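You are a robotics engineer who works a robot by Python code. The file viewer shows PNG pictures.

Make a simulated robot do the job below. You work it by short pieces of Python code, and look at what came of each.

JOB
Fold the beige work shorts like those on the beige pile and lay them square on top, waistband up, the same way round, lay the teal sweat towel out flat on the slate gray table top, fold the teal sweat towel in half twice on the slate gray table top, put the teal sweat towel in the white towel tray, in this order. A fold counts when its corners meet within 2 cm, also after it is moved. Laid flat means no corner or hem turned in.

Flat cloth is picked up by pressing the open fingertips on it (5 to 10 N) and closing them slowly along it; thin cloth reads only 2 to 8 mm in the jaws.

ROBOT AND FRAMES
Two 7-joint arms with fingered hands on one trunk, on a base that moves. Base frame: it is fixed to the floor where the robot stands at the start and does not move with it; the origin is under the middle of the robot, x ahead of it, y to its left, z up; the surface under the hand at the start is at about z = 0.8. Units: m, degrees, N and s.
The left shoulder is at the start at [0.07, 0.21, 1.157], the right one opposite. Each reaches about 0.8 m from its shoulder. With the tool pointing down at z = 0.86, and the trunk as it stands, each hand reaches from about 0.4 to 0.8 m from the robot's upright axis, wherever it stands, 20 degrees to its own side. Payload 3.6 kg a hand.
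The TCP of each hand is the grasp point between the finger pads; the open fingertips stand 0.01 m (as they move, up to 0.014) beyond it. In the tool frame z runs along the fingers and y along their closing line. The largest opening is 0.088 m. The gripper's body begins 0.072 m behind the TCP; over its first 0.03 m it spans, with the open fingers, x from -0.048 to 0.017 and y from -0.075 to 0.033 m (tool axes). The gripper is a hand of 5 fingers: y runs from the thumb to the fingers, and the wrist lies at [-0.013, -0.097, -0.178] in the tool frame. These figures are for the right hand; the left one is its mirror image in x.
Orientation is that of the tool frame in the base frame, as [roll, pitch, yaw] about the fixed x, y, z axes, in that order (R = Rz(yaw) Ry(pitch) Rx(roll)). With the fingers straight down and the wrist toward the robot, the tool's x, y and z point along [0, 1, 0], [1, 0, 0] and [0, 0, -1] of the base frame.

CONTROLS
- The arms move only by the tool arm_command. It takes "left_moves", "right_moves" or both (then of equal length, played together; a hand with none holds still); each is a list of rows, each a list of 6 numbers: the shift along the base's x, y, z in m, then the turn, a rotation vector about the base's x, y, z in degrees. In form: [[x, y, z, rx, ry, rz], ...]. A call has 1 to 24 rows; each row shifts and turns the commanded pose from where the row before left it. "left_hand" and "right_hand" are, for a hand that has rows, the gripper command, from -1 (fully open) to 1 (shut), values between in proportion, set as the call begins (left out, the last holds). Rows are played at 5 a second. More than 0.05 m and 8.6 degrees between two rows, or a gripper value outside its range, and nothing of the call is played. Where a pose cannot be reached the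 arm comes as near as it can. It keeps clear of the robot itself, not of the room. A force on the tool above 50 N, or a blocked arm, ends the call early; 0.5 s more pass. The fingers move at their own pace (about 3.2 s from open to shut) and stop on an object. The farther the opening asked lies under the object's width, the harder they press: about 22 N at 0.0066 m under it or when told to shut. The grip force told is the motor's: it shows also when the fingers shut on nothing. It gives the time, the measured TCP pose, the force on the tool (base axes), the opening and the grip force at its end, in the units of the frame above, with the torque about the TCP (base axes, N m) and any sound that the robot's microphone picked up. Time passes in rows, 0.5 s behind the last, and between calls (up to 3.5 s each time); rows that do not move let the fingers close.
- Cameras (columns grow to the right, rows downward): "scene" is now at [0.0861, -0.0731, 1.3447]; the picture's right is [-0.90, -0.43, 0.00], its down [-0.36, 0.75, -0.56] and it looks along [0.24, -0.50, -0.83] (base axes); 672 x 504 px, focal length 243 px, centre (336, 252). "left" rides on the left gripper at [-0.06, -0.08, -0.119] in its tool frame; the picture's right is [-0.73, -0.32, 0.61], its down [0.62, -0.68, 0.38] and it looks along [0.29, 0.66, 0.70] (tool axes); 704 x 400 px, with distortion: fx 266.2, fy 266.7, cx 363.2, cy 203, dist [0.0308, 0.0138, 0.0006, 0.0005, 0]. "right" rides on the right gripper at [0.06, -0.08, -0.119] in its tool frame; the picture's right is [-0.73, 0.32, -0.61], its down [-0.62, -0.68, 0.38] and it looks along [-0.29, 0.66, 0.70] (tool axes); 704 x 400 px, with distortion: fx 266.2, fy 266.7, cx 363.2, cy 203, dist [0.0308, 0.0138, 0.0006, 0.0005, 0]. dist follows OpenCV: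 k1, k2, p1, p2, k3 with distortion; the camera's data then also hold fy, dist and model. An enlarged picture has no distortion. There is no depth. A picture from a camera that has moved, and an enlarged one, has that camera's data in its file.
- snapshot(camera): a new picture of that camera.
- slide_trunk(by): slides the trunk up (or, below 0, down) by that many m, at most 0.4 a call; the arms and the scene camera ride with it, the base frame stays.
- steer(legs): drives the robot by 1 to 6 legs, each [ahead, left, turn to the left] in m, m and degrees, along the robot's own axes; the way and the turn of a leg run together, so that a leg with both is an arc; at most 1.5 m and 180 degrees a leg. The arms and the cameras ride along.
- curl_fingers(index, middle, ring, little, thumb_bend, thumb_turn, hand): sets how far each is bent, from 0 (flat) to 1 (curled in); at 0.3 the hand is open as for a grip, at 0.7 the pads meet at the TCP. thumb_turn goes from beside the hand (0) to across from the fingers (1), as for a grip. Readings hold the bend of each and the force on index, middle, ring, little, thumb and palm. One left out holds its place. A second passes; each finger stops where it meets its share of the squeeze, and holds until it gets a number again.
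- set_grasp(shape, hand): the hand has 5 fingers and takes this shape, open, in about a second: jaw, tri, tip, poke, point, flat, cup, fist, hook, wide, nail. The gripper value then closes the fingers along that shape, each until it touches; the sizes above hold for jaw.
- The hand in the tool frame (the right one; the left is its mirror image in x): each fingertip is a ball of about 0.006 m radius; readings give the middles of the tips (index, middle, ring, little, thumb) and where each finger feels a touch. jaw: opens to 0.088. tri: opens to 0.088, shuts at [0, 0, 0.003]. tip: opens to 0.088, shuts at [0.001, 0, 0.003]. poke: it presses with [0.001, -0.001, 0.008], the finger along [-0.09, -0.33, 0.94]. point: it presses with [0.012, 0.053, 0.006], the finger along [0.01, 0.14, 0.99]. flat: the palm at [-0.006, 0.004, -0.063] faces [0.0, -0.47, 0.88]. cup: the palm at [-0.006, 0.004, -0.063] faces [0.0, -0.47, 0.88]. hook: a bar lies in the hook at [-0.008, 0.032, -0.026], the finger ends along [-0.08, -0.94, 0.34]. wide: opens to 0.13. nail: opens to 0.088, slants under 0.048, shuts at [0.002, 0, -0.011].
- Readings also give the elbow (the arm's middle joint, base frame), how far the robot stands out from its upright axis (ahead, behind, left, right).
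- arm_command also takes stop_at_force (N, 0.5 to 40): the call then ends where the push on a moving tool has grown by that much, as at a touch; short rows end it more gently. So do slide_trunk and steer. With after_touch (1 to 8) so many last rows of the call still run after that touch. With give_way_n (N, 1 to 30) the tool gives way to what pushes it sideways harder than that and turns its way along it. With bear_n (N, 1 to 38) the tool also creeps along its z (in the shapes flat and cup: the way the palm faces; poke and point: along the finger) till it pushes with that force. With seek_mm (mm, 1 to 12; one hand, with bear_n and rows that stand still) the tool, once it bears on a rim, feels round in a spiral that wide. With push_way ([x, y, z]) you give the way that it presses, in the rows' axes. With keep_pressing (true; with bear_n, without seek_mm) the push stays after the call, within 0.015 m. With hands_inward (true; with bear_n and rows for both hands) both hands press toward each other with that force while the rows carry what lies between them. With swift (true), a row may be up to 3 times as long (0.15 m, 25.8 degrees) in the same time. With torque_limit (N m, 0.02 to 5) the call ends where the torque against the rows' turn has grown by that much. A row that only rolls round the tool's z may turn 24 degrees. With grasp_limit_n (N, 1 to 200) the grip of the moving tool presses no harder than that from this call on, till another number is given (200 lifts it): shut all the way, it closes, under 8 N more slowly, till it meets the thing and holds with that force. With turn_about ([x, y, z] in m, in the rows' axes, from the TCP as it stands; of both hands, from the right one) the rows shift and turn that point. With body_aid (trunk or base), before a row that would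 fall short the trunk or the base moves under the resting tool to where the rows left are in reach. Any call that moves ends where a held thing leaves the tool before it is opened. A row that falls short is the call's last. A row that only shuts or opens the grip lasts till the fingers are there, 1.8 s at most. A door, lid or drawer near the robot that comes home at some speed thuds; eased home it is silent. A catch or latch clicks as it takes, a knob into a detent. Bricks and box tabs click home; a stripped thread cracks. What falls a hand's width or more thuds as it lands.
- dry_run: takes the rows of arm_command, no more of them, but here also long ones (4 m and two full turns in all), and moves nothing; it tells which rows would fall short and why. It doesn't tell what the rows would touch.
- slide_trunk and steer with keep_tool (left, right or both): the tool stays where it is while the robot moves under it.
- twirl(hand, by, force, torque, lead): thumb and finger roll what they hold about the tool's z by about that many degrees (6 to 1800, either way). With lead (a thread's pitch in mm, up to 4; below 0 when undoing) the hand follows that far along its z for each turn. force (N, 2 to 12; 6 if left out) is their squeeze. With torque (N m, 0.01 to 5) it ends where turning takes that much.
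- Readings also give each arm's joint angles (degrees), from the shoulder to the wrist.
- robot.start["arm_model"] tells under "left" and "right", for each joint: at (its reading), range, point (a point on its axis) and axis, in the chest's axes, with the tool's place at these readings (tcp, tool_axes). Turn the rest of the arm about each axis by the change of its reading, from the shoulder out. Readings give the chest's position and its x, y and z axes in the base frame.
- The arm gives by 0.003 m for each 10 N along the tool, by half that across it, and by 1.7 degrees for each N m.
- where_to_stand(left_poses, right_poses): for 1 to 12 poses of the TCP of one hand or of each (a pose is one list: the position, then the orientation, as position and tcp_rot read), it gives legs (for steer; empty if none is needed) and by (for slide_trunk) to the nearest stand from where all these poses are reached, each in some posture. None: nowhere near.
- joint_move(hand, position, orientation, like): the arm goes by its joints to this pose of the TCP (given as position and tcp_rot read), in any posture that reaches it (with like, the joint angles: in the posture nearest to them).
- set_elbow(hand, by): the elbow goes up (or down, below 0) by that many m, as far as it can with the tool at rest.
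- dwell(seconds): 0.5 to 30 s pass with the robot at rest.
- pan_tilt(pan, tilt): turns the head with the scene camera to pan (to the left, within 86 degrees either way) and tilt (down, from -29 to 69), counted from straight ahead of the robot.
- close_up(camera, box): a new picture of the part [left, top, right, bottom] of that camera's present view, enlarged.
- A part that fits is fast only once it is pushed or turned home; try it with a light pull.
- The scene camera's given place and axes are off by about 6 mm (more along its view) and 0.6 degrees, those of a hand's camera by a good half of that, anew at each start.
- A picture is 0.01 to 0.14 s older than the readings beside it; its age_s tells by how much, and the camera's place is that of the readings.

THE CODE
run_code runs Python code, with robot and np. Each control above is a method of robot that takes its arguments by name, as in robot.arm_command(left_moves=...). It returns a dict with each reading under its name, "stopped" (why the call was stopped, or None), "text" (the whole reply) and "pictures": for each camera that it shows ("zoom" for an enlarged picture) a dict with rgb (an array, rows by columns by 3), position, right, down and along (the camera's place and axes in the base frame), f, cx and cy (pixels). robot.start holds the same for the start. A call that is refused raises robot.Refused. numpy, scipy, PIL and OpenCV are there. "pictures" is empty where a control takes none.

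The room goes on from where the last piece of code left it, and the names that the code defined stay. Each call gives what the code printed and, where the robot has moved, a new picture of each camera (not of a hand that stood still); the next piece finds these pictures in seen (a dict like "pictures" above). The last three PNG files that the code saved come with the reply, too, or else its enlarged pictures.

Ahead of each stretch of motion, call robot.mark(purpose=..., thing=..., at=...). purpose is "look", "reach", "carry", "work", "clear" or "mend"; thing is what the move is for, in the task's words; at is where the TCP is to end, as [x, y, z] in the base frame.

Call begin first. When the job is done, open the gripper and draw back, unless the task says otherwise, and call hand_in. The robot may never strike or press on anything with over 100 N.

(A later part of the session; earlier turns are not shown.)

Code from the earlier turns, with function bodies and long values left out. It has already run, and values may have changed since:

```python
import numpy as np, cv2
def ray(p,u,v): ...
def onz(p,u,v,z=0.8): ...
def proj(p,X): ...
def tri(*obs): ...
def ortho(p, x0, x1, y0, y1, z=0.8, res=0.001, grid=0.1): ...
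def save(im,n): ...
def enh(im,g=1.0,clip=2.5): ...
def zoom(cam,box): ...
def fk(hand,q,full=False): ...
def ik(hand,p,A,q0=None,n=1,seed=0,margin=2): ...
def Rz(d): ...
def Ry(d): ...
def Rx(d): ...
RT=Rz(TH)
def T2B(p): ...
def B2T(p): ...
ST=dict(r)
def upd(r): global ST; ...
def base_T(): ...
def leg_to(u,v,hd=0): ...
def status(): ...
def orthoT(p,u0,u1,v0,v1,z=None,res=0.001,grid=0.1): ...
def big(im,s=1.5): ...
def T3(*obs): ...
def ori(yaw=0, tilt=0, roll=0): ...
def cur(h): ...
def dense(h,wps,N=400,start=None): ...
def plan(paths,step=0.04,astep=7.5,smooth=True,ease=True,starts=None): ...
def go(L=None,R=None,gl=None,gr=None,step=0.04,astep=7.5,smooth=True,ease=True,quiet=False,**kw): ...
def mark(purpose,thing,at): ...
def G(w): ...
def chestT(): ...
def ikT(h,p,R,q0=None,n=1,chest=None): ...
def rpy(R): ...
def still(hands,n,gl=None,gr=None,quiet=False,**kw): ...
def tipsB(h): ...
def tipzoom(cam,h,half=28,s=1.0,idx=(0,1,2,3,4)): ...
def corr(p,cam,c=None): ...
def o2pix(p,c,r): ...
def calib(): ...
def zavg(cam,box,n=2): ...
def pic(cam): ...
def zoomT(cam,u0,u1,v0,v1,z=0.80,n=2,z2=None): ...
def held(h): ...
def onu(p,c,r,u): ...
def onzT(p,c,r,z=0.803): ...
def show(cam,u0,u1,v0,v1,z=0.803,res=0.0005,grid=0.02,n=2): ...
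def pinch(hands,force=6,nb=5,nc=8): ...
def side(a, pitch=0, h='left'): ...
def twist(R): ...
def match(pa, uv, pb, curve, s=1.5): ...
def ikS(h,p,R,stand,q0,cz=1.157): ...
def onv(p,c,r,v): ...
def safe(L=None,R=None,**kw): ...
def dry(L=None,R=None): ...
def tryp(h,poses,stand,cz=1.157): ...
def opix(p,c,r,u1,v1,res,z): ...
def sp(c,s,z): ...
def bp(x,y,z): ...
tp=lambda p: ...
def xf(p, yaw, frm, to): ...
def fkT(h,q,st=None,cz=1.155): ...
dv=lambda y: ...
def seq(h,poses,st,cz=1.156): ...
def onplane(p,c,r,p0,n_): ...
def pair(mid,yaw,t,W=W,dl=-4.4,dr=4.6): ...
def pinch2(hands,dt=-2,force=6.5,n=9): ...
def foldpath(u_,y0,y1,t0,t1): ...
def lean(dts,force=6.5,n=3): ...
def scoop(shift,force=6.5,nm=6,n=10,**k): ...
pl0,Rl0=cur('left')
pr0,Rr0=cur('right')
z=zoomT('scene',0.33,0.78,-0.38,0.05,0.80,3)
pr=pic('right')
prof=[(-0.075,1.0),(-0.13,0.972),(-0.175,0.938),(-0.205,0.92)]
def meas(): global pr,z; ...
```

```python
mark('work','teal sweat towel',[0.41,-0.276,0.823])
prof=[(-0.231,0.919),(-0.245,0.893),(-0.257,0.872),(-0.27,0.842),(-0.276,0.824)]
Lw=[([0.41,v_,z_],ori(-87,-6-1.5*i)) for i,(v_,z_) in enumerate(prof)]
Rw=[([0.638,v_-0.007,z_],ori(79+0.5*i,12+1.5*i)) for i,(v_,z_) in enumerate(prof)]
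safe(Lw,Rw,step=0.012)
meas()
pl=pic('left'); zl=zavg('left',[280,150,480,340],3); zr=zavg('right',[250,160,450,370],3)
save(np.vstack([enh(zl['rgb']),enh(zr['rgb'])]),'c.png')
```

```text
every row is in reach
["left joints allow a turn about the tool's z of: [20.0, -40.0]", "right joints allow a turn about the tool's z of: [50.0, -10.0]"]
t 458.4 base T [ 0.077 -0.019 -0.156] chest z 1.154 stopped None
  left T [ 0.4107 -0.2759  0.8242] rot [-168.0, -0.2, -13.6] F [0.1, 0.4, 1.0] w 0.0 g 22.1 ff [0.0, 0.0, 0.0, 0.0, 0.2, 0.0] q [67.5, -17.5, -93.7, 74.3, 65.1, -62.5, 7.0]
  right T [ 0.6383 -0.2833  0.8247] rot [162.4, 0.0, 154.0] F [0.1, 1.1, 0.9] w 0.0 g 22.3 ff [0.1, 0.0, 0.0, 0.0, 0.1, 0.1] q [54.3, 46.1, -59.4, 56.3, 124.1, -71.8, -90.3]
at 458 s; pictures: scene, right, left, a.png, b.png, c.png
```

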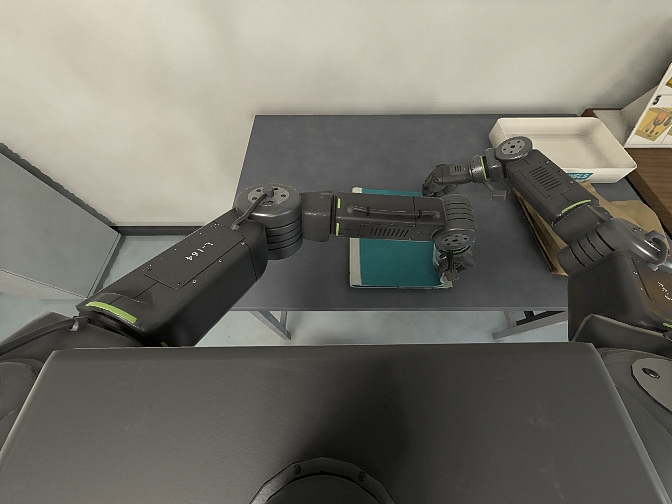

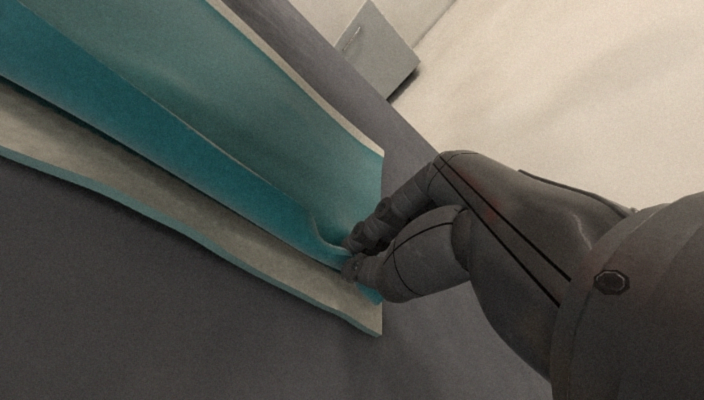

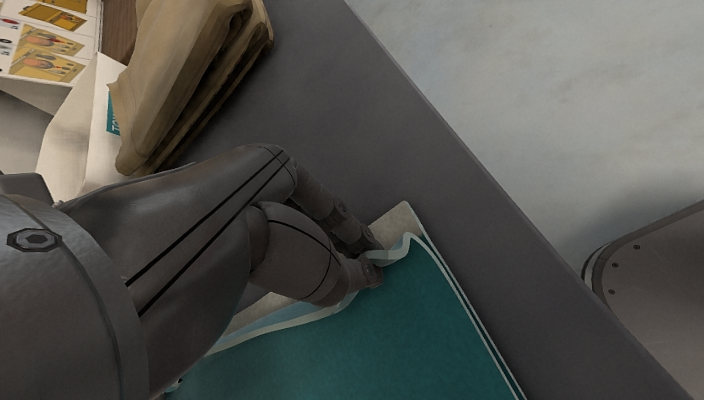

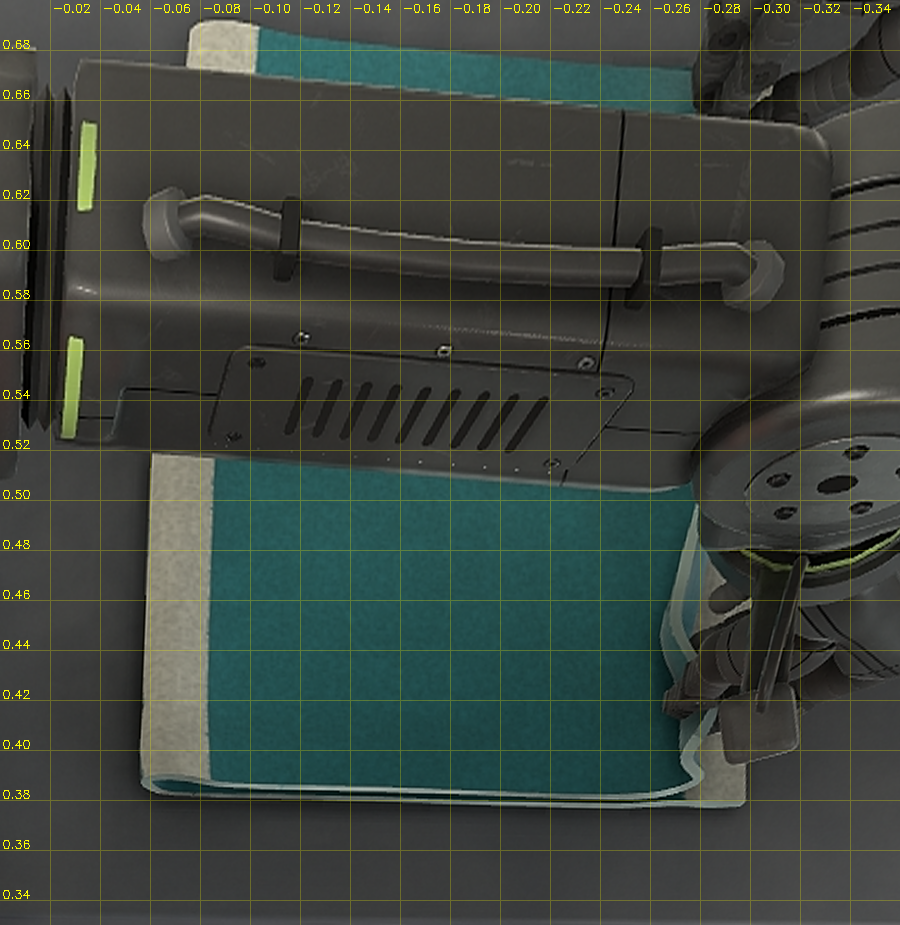

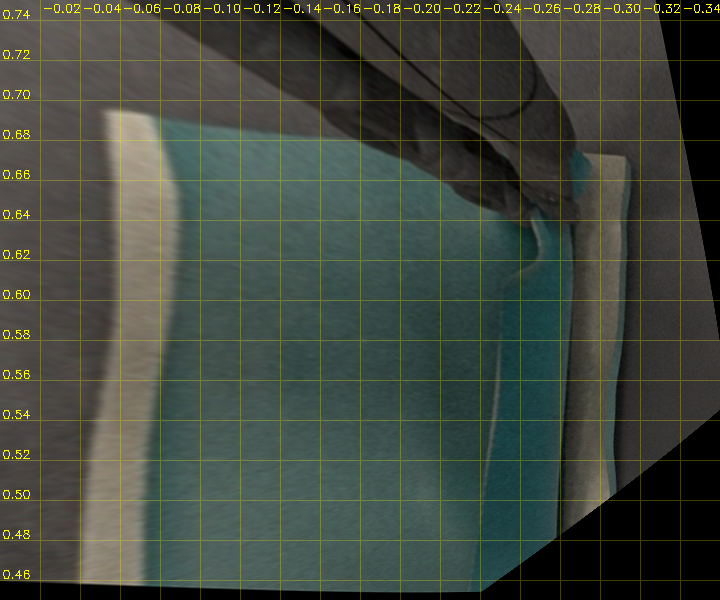

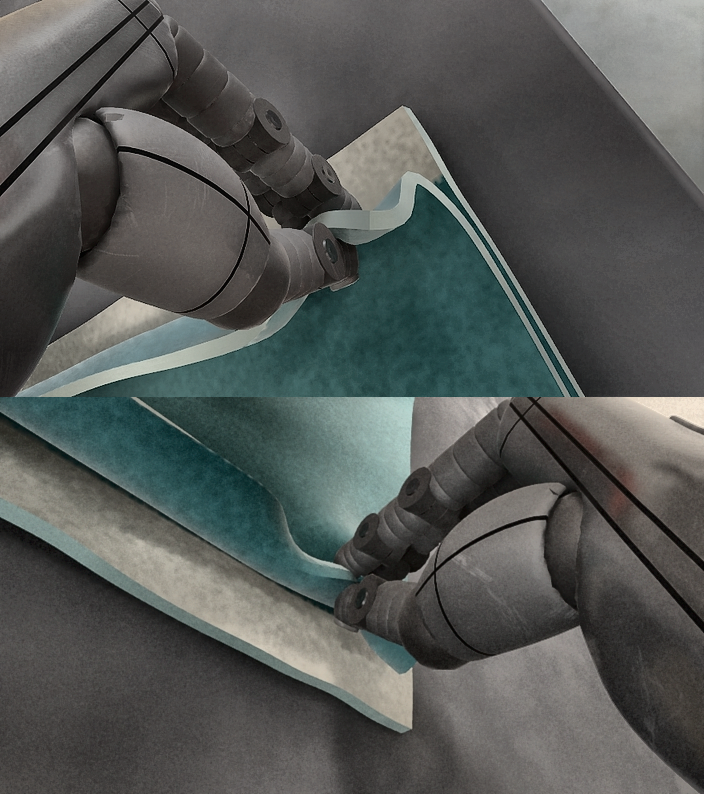

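```python
pl0,Rl0=cur('left'); pr0,Rr0=cur('right')
mark('clear','teal sweat towel',list(pl0+[0,-0.04,0.03]))
safe([list(pl0+[0,-0.011,0])],[list(pr0+[0,-0.010,0.002])],gl=G(0.026),gr=G(0.026),step=0.0028,quiet=True)
safe([list(pl0+[0,-0.03,0.0]),list(pl0+[0,-0.042,0.012]),list(pl0+[0,-0.044,0.03])],[list(pr0+[0,-0.03,-0.001]),list(pr0+[0,-0.042,0.012]),list(pr0+[0,-0.044,0.03])],step=0.01)
meas()
zl=zavg('left',[280,150,520,380],3); zr=zavg('right',[150,60,450,370],3)
save(np.vstack([enh(zl['rgb']),enh(zr['rgb'])]),'c.png')
```

```text
every row is in reach
["left joints allow a turn about the tool's z of: [10.0, -30.0]", "right joints allow a turn about the tool's z of: [50.0, -10.0]"]
left hand would fall short: row 1, 2 (row 1: the arm would meet the robot's body; short by 0.015 m and 0.0 degrees; no clear posture reaches the last pose from here; it does with the base -0.071 m ahead and -0.071 to the left; it does with the tool turned by [-13.0, -8.0, -2.0] degrees about the base axes; with body_aid the robot looks for a place from which the rows are in reach)
Traceback (most recent call last):
  File "code182", line 4, in <module>
    safe([list(pl0+[0,-0.03,0.0]),list(pl0+[0,-0.042,0.012]),list(pl0+[0,-0.044,0.03])],[list(pr0+[0,-0.03,-0.001]),list(pr0+[0,-0.042,0.012]),list(pr0+[0,-0.044,0.03])],step=0.01)
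    ~~~~^^^^^^^^^^^^^^^^^^^^^^^^^^^^^^^^^^^^^^^^^^^^^^^^^^^^^^^^^^^^^^^^^^^^^^^^^^^^^^^^^^^^^^^^^^^^^^^^^^^^^^^^^^^^^^^^^^^^^^^^^^^^^^^^^^^^^^^^^^^^^^^^^^^^^^^^^^^^^^^^^^^^^^^^^^^^
  File "code71", line 4, in safe
    if 'every row is in reach' not in r['text']: raise RuntimeError('not in reach')
                                                 ^^^^^^^^^^^^^^^^^^^^^^^^^^^^^^^^^^
RuntimeError: not in reach
at 460 s; pictures: scene, right, left
```

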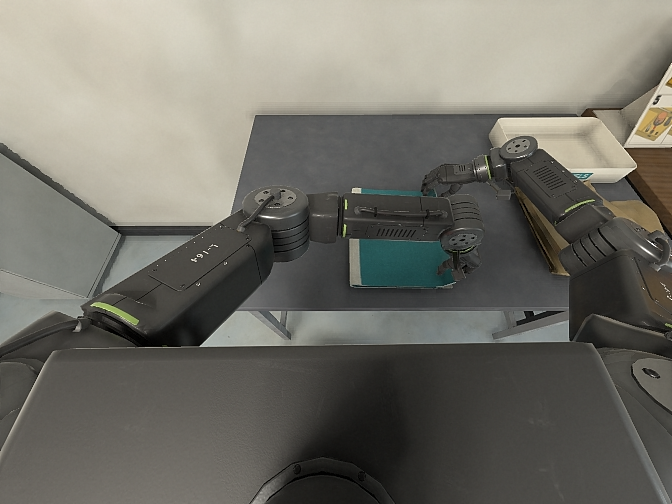

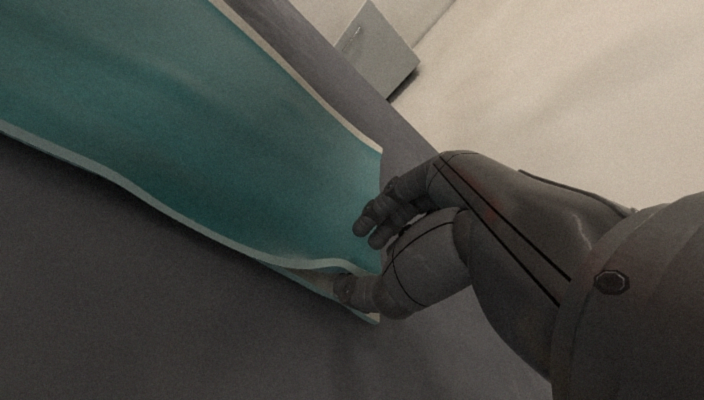

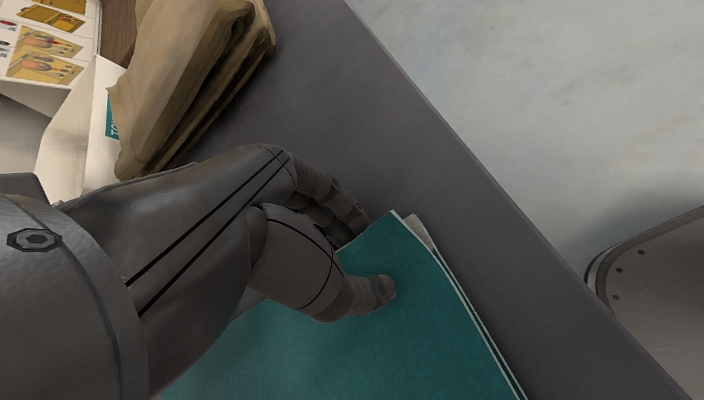

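```python
pl0,Rl0=cur('left'); pr0,Rr0=cur('right')
safe([(list(pl0+[0,-0.006,0.001]),ori(-87,-4))],[list(pr0+[0,-0.008,0.001])],gl=G(0.05),gr=G(0.05),step=0.002,astep=2,quiet=True)
safe([(list(pl0+[0,-0.008,0.035]),ori(-85,2))],[list(pr0+[0,-0.012,0.035])],step=0.015)
meas()
zl=zavg('left',[280,150,520,380],3); zr=zavg('right',[150,60,450,370],3)
save(np.vstack([enh(zl['rgb']),enh(zr['rgb'])]),'c.png')
```

```text
every row is in reach
["left joints allow a turn about the tool's z of: [30.0, -40.0]", "right joints allow a turn about the tool's z of: [50.0, -10.0]"]
every row is in reach
["left joints allow a turn about the tool's z of: [40.0, -50.0]", "right joints allow a turn about the tool's z of: [60.0, -10.0]"]
t 463.3 base T [ 0.077 -0.019 -0.156] chest z 1.1552 stopped None
  left T [ 0.4111 -0.2941  0.8596] rot [177.8, 0.0, -12.0] F [0.3, -0.3, 0.1] w 0.05 g 0.1 ff [0.0, 0.0, 0.1, 0.0, 0.1, 0.1] q [65.6, -11.7, -89.7, 83.9, 57.9, -54.0, 12.2]
  right T [ 0.6379 -0.3049  0.8614] rot [162.4, 0.0, 153.9] F [0.2, 1.3, 0.2] w 0.0492 g 0.1 ff [0.1, 0.0, 0.0, 0.1, 0.1, 0.1] q [57.5, 49.6, -59.9, 57.9, 125.5, -74.9, -88.3]
at 463 s; pictures: scene, right, left, a.png, b.png, c.png
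```

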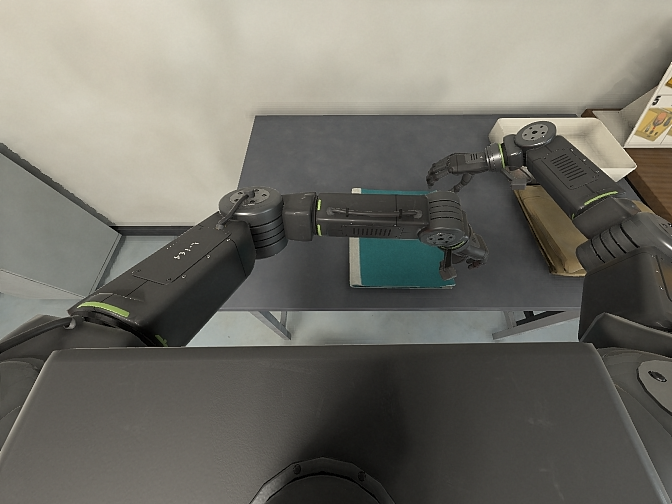

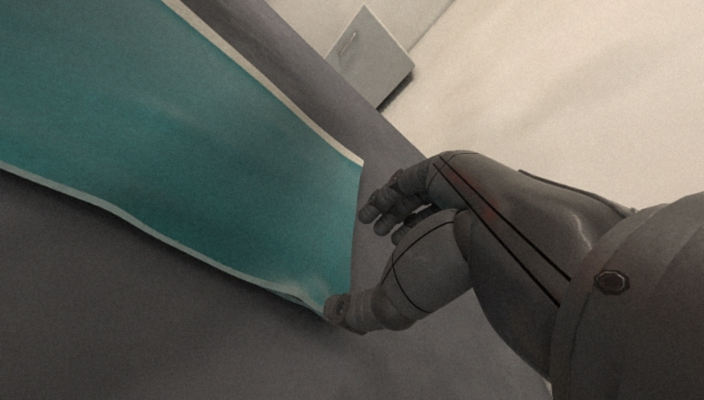

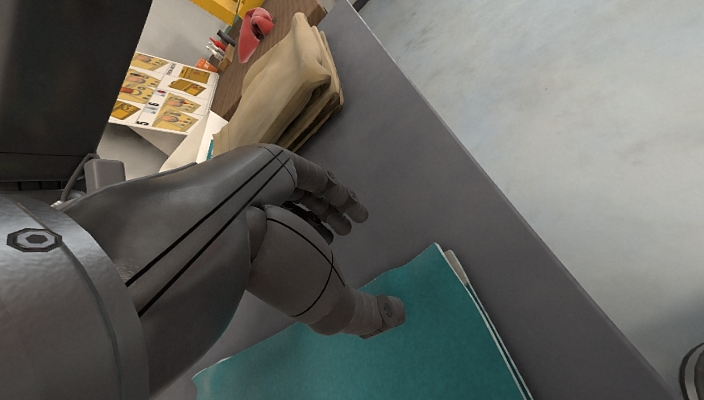

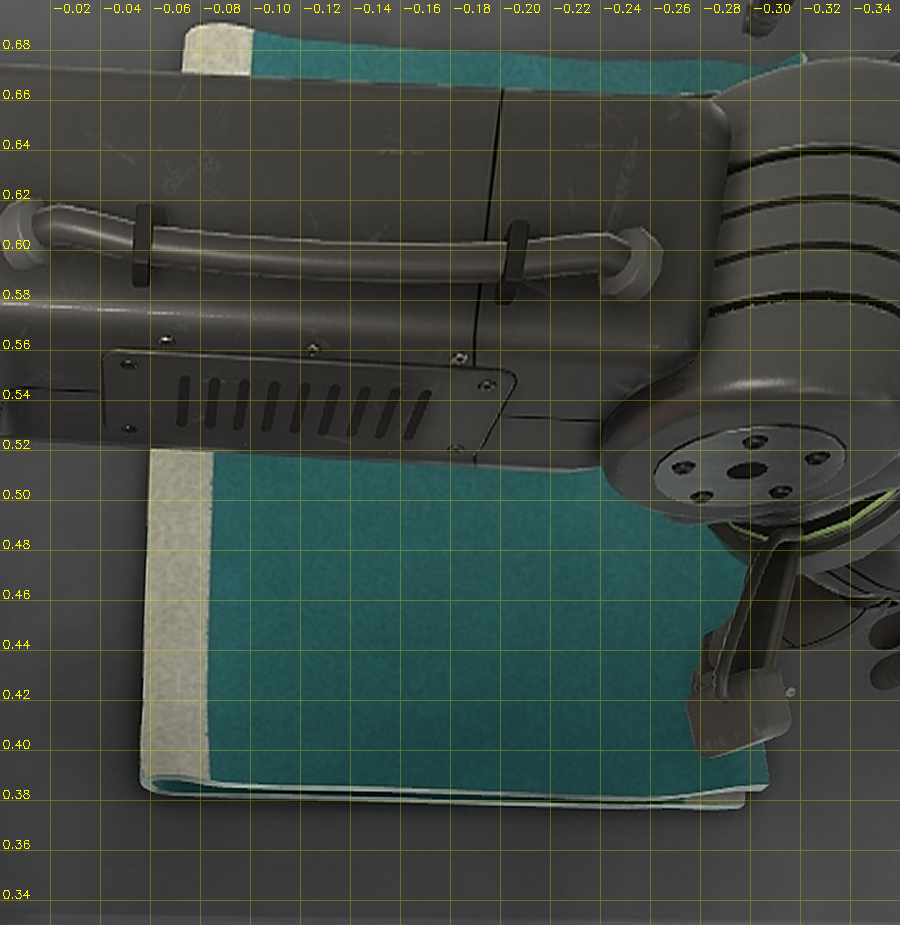

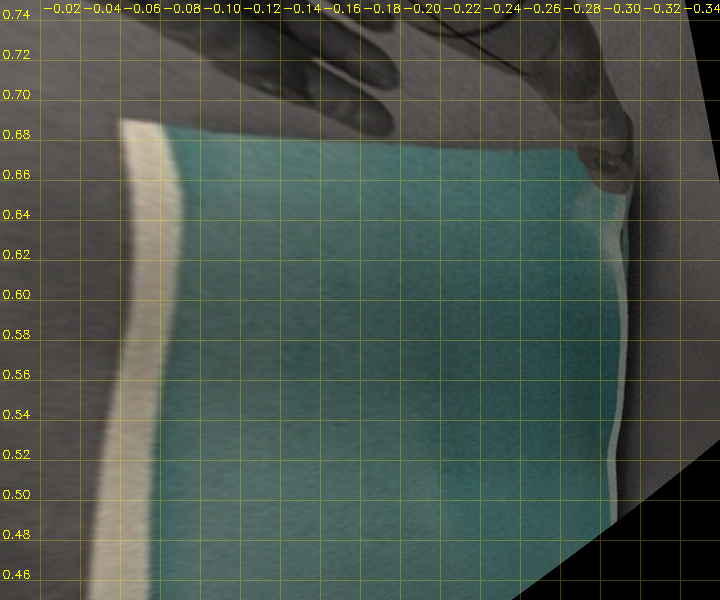

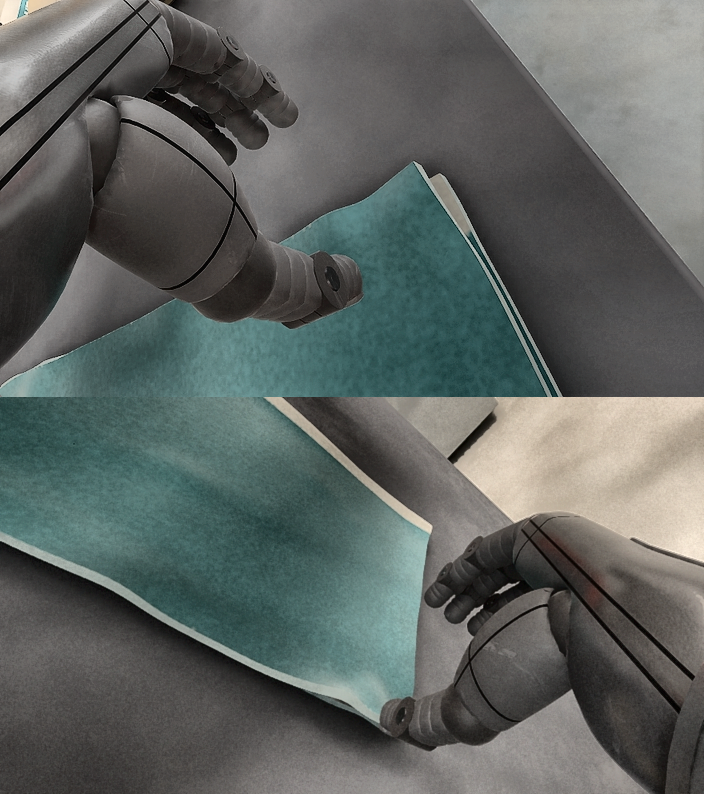

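```python
SC=(-0.045,-0.182,0); bc=tuple(base_T())
for st in [(-0.03,-0.182,0),SC,(-0.06,-0.182,0)]:
    pp=lambda v,y:[([0.392,v,0.90],ori(y,4)),([0.392,v,0.814],ori(y,5)),([0.53,v,0.92],ori(y,0)),([0.655,v,0.828],ori(y,-10))]
    print(st,'L',seq('left',pp(-0.09,-14),st),'| R',seq('right',pp(-0.272,14),st))
qL,yL=xf([0.40,-0.08,0.91],-16,SC,bc); qR,yR=xf([0.40,-0.285,0.91],16,SC,bc)
mark('reach','teal sweat towel',[0.40,-0.08,0.91])
safe([([0.44,-0.15,0.91],ori(-60,3)),(qL,ori(yL,4))],[([0.60,-0.27,0.92],ori(55,12)),(qR,ori(yR,4))],gl=G(0.04),gr=G(0.04),quiet=True)
r=upd(robot.steer(legs=[leg_to(*SC)])); print(r['stopped']); status()
meas()
```

```text
(-0.03, -0.182, 0) L 0.0/47/136/-75 0.0/45/128/-69 0.0/38/104/-65 0.0/10/40/-54 | R 0.0/48/136/-78 0.0/46/128/-71 0.0/38/104/-68 0.0/10/40/-56
(-0.045, -0.182, 0) L 0.0/46/133/-71 0.0/43/125/-66 0.0/36/100/-61 0.0/3/26/-52 | R 0.0/47/133/-78 0.0/46/125/-70 0.0/36/100/-68 0.0/3/26/-54
(-0.06, -0.182, 0) L 0.0/45/130/-69 0.0/43/122/-64 0.0/35/96/-59 0.7/-3/11/-49 | R 0.0/47/130/-76 0.0/45/122/-68 0.0/35/96/-67 0.7/-3/11/-50
every row is in reach
["left joints allow a turn about the tool's z of: [210.0, -120.0]", "right joints allow a turn about the tool's z of: [110.0, -210.0]"]
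None
t 469.3 base T [-0.049 -0.172  0.044] chest z 1.1553 stopped None
  left T [ 0.4007 -0.0771  0.9099] rot [176.0, 0.2, 57.8] F [0.0, -0.1, 0.5] w 0.0389 g 0.1 ff [0.1, 0.0, 0.1, 0.0, 0.1, 0.0] q [78.3, 49.4, -93.6, 132.8, 36.2, -72.9, 76.0]
  right T [ 0.4014 -0.2819  0.9094] rot [175.9, 0.1, 89.7] F [0.4, 0.4, 0.3] w 0.0403 g 0.0 ff [0.0, 0.0, 0.0, 0.1, 0.0, 0.0] q [62.6, 51.1, -76.7, 133.4, 34.7, -77.1, 65.8]
at 469 s; pictures: scene, right, left, a.png, b.png
```

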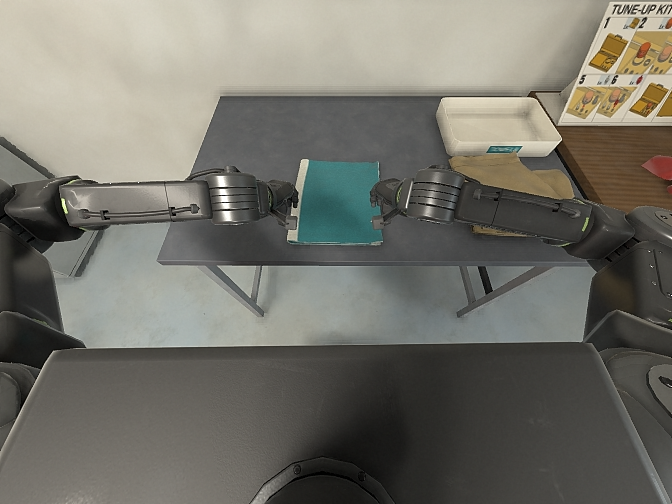

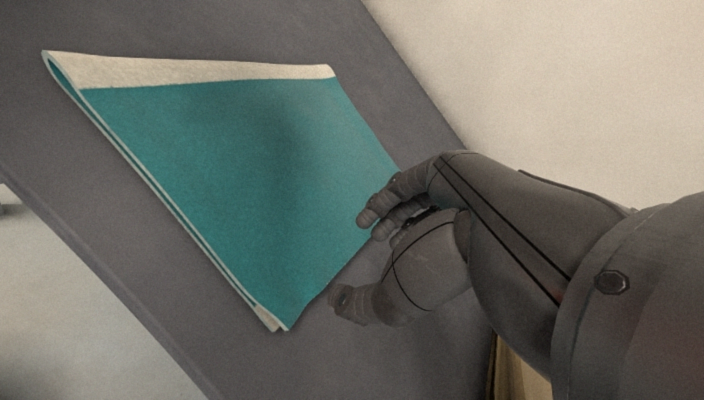

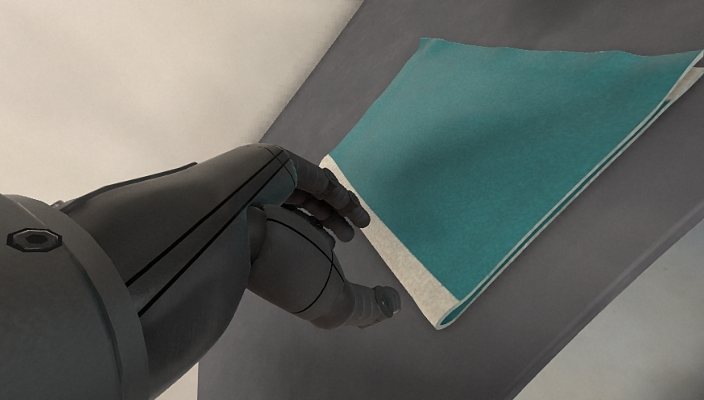

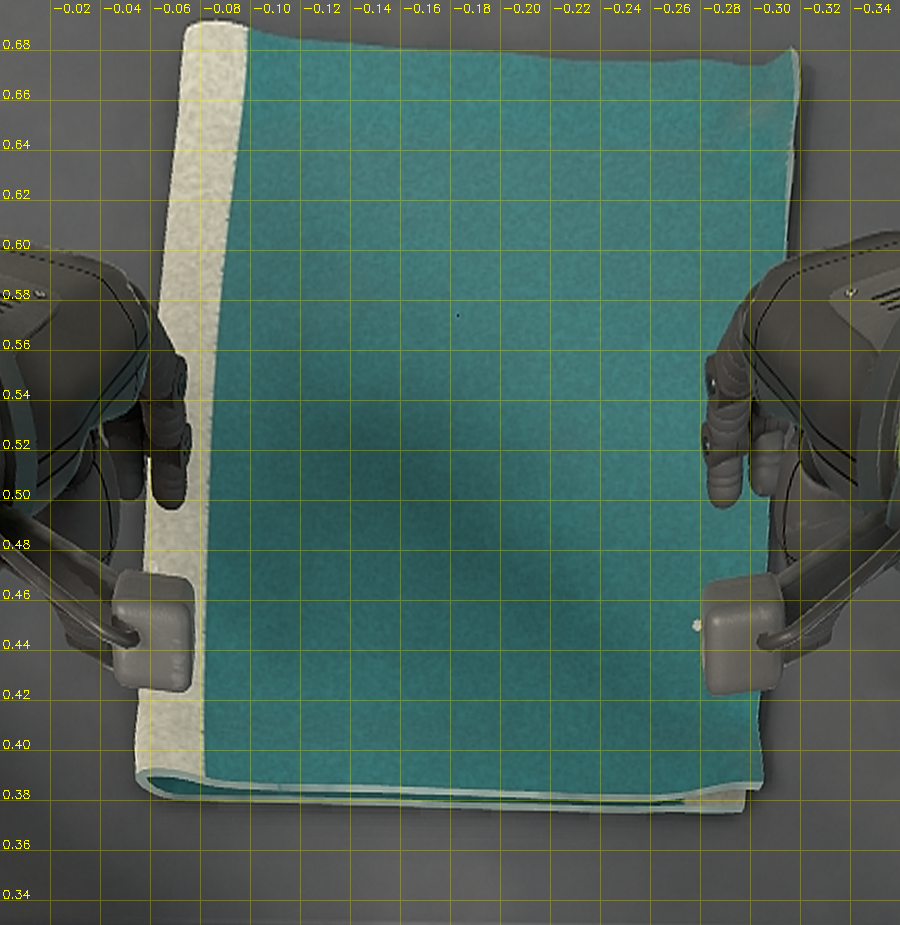

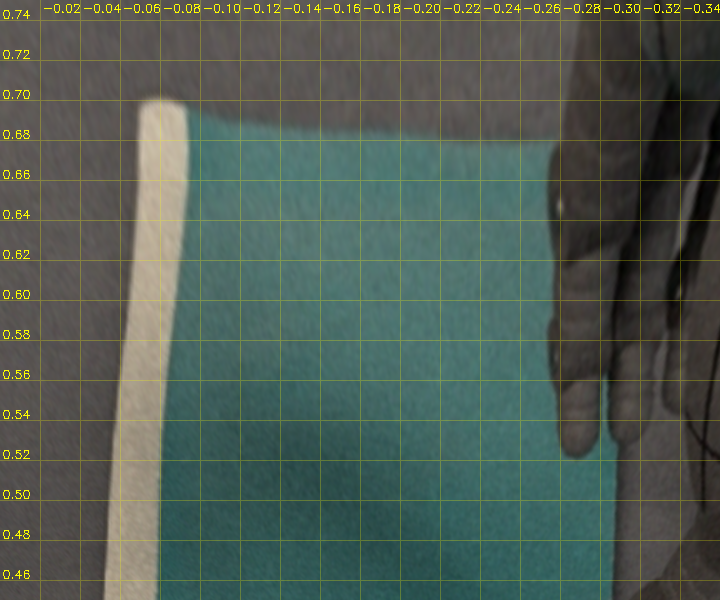

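```python
gL=np.array([0.3935,-0.091,0.819]); gR=np.array([0.390,-0.267,0.819])
mark('reach','teal sweat towel',list(gL))
safe([(list(gL+[0,0,0.035]),ori(-10,4.5)),list(gL)],[(list(gR+[0,0,0.035]),ori(9,4.5)),list(gR)],step=0.02,quiet=True)
still('lr',5,bear_n=7)
for h in('left','right'): print(np.round(tipsB(h)@RT,4))
zl=zavg('left',[270,160,470,350],2); zr=zavg('right',[250,160,450,350],2)
save(np.vstack([enh(zl['rgb']),enh(zr['rgb'])]),'a.png')
```

```text
every row is in reach
["left joints allow a turn about the tool's z of: [60.0, -10.0]", "right joints allow a turn about the tool's z of: [10.0, -60.0]"]
["left joints allow a turn about the tool's z of: [60.0, -10.0]", "right joints allow a turn about the tool's z of: [10.0, -60.0]"]
t 472.1 base T [-0.049 -0.172  0.044] chest z 1.1552 stopped None
  left T [ 0.3933 -0.0913  0.8136] rot [175.5, 0.0, 63.2] F [0.0, 0.5, 3.4] w 0.0392 g 0.0 ff [0.0, 0.1, 0.0, 0.1, 0.0, 0.0] q [65.7, 42.6, -99.6, 124.9, 17.6, -73.4, 86.6]
  right T [ 0.3896 -0.2675  0.8128] rot [175.3, 0.1, 82.3] F [-0.1, 0.5, 4.2] w 0.0403 g 0.1 ff [0.0, 0.0, 0.1, 0.0, 0.1, 0.0] q [60.7, 44.8, -95.0, 126.3, 15.7, -75.1, 84.4]
[[ 0.4181 -0.1009  0.8126]
 [ 0.4209 -0.0868  0.8133]
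 [ 0.423  -0.0734  0.8151]
 [ 0.4263 -0.0618  0.8257]
 [ 0.367  -0.0861  0.8082]]
[[ 0.4155 -0.2594  0.8119]
 [ 0.4172 -0.2724  0.8121]
 [ 0.4197 -0.2865  0.8154]
 [ 0.4218 -0.2977  0.8249]
 [ 0.3642 -0.2717  0.8092]]
at 472 s; pictures: scene, right, left, a.png
```

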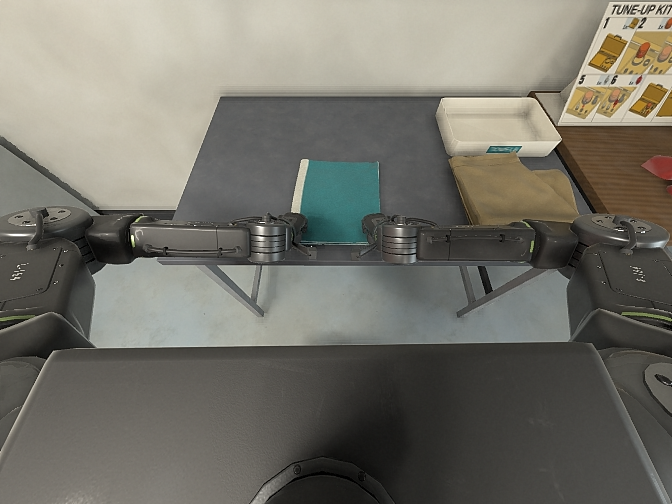

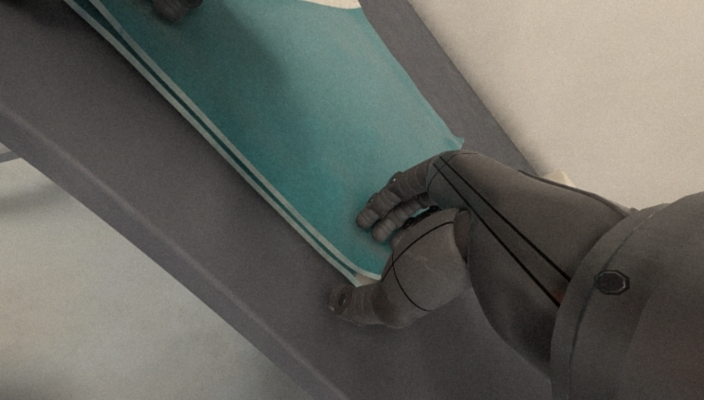

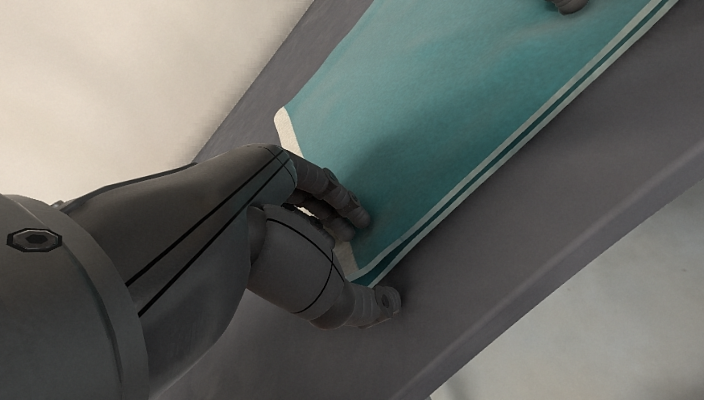

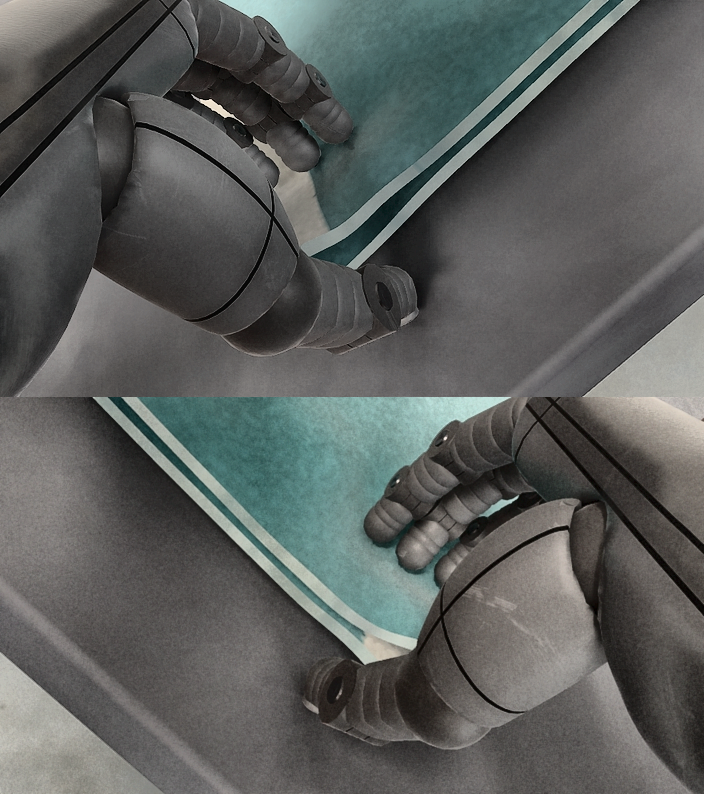

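```python
mark('work','teal sweat towel',[0.408,-0.093,0.814])
lean({'left':2.5,'right':3},force=7,n=4)
assert ST['left_finger forces'][4]>1.5 and ST['right_finger forces'][4]>1.5
scoop({'left':0.014,'right':0.014})
zl=zavg('left',[270,160,470,350],2); zr=zavg('right',[250,160,450,350],2)
save(big(np.vstack([enh(zl['rgb']),enh(zr['rgb'])]),2),'a.png')
```

```text
left [-0.1, -0.1, 6.9] [0.0, 0.0, 0.0, 0.1, 5.1, 0.1]
right [-0.2, 0.9, 8.3] [0.1, 0.0, 0.0, 0.1, 6.6, 0.1]
left [ 0.4075 -0.0945  0.8152] [-0.6, -1.6, 7.2] gap 0.0155/0.0144 grip 22.2 None
right [ 0.4038 -0.2645  0.8147] [1.6, 0.9, 6.6] gap 0.0140/0.0142 grip 21.9 None
at 476 s; pictures: scene, right, left, a.png
```

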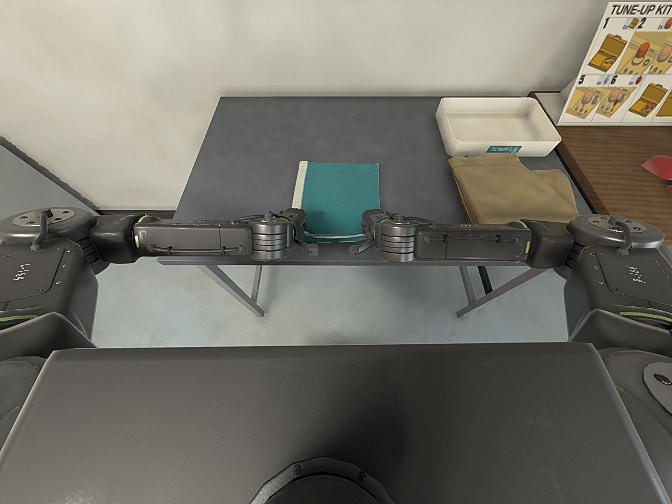

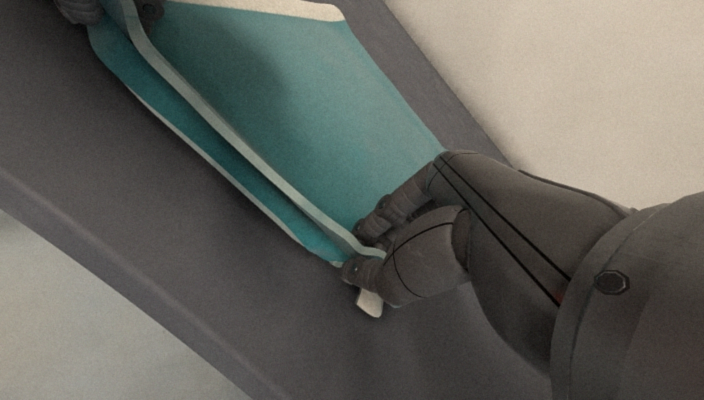

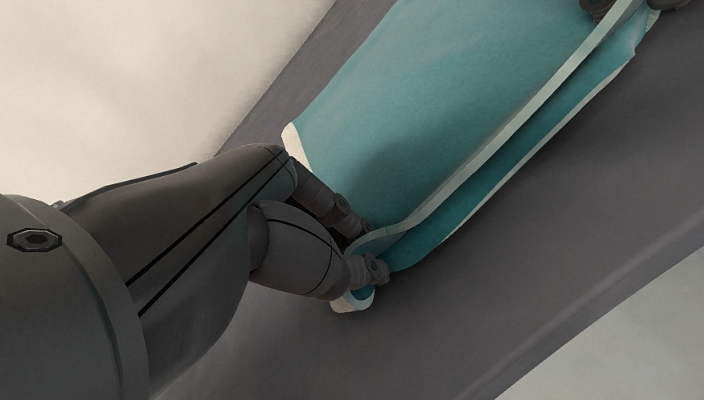

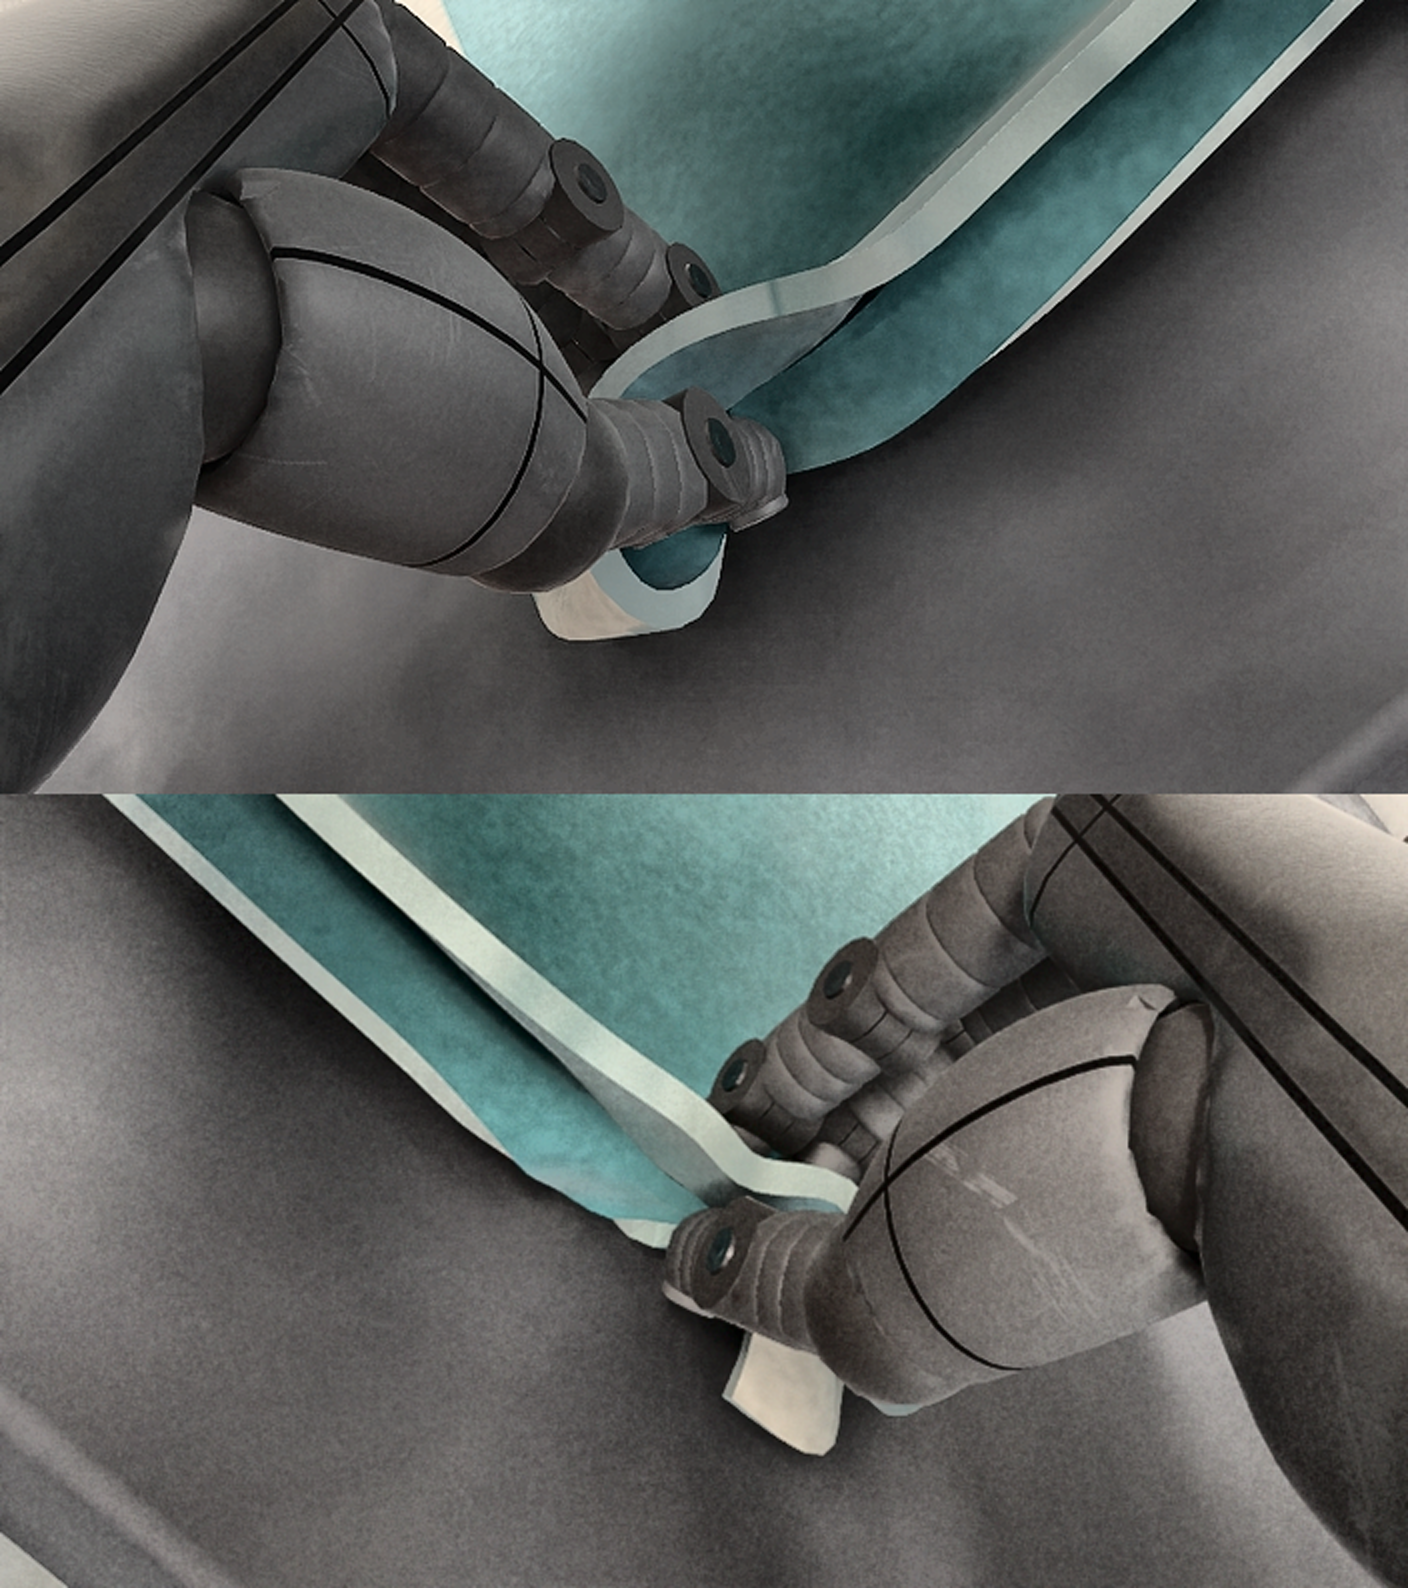

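```python
status()
print(base_T())
for h in ('left','right'):
    p=pic(h); save(p['rgb'], h+'.png')
import inspect
```

```text
t 476.2 base T [-0.049 -0.172  0.044] chest z 1.1551 stopped None
  left T [ 0.4075 -0.0945  0.8152] rot [172.9, 0.0, 63.1] F [-0.6, -1.6, 7.2] w 0.0 g 22.2 ff [0.0, 0.1, 0.0, 0.1, 0.0, 0.0] q [65.1, 42.0, -98.9, 123.0, 15.1, -72.1, 86.6]
  right T [ 0.4038 -0.2645  0.8147] rot [172.3, 0.0, 82.2] F [1.6, 0.9, 6.6] w 0.0004 g 21.9 ff [0.0, 0.0, 0.0, 0.1, 0.0, 0.1] q [60.2, 44.1, -94.4, 124.6, 12.7, -73.8, 84.8]
(np.float64(-0.04940531831011399), np.float64(-0.17213100976487739), np.float64(0.04367192820181387))
at 476 s; pictures: left.png, right.png
```

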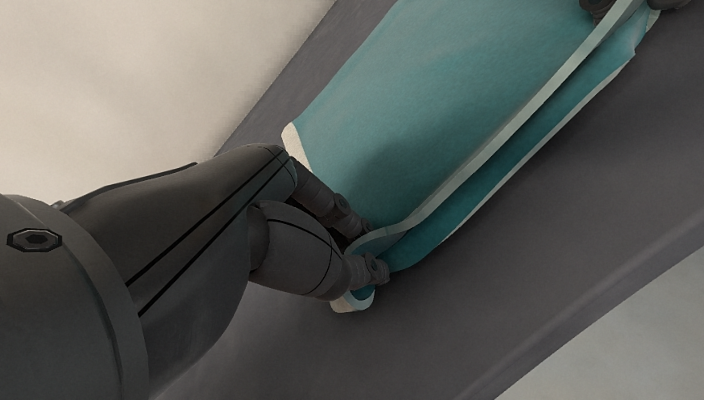

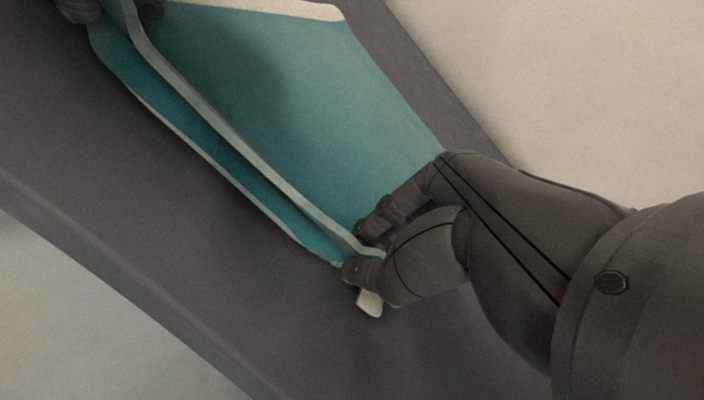

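```python
mark('work','teal sweat towel',[0.415,-0.18,0.853])
safe(L=[([0.409,-0.0945,0.832],ori(-10,7)),([0.415,-0.095,0.853],ori(-9,7))],R=[([0.405,-0.2645,0.832],ori(9,7.5)),([0.411,-0.265,0.853],ori(9,7.5))],step=0.015)
print(held('left'),held('right'))
```

```text
every row is in reach
["left joints allow a turn about the tool's z of: [60.0, -10.0]", "right joints allow a turn about the tool's z of: [10.0, -60.0]"]
t 477.6 base T [-0.049 -0.172  0.044] chest z 1.1551 stopped None
  left T [ 0.4144 -0.0953  0.8504] rot [173.3, 0.1, 64.3] F [-0.8, -1.0, 0.1] w 0.0 g 22.2 ff [0.0, 0.1, 0.0, 0.0, 0.0, 0.1] q [68.4, 42.2, -95.5, 125.7, 21.2, -75.9, 84.7]
  right T [ 0.411  -0.2649  0.8499] rot [172.6, 0.0, 82.2] F [0.8, 1.8, -0.3] w 0.0 g 21.9 ff [0.0, 0.0, 0.0, 0.0, 0.0, 0.1] q [63.6, 44.9, -91.2, 127.5, 18.9, -76.5, 82.0]
gap 0.0146/0.0132 grip 22.2 gap 0.0136/0.0129 grip 21.9
at 478 s; pictures: scene, right, left
```

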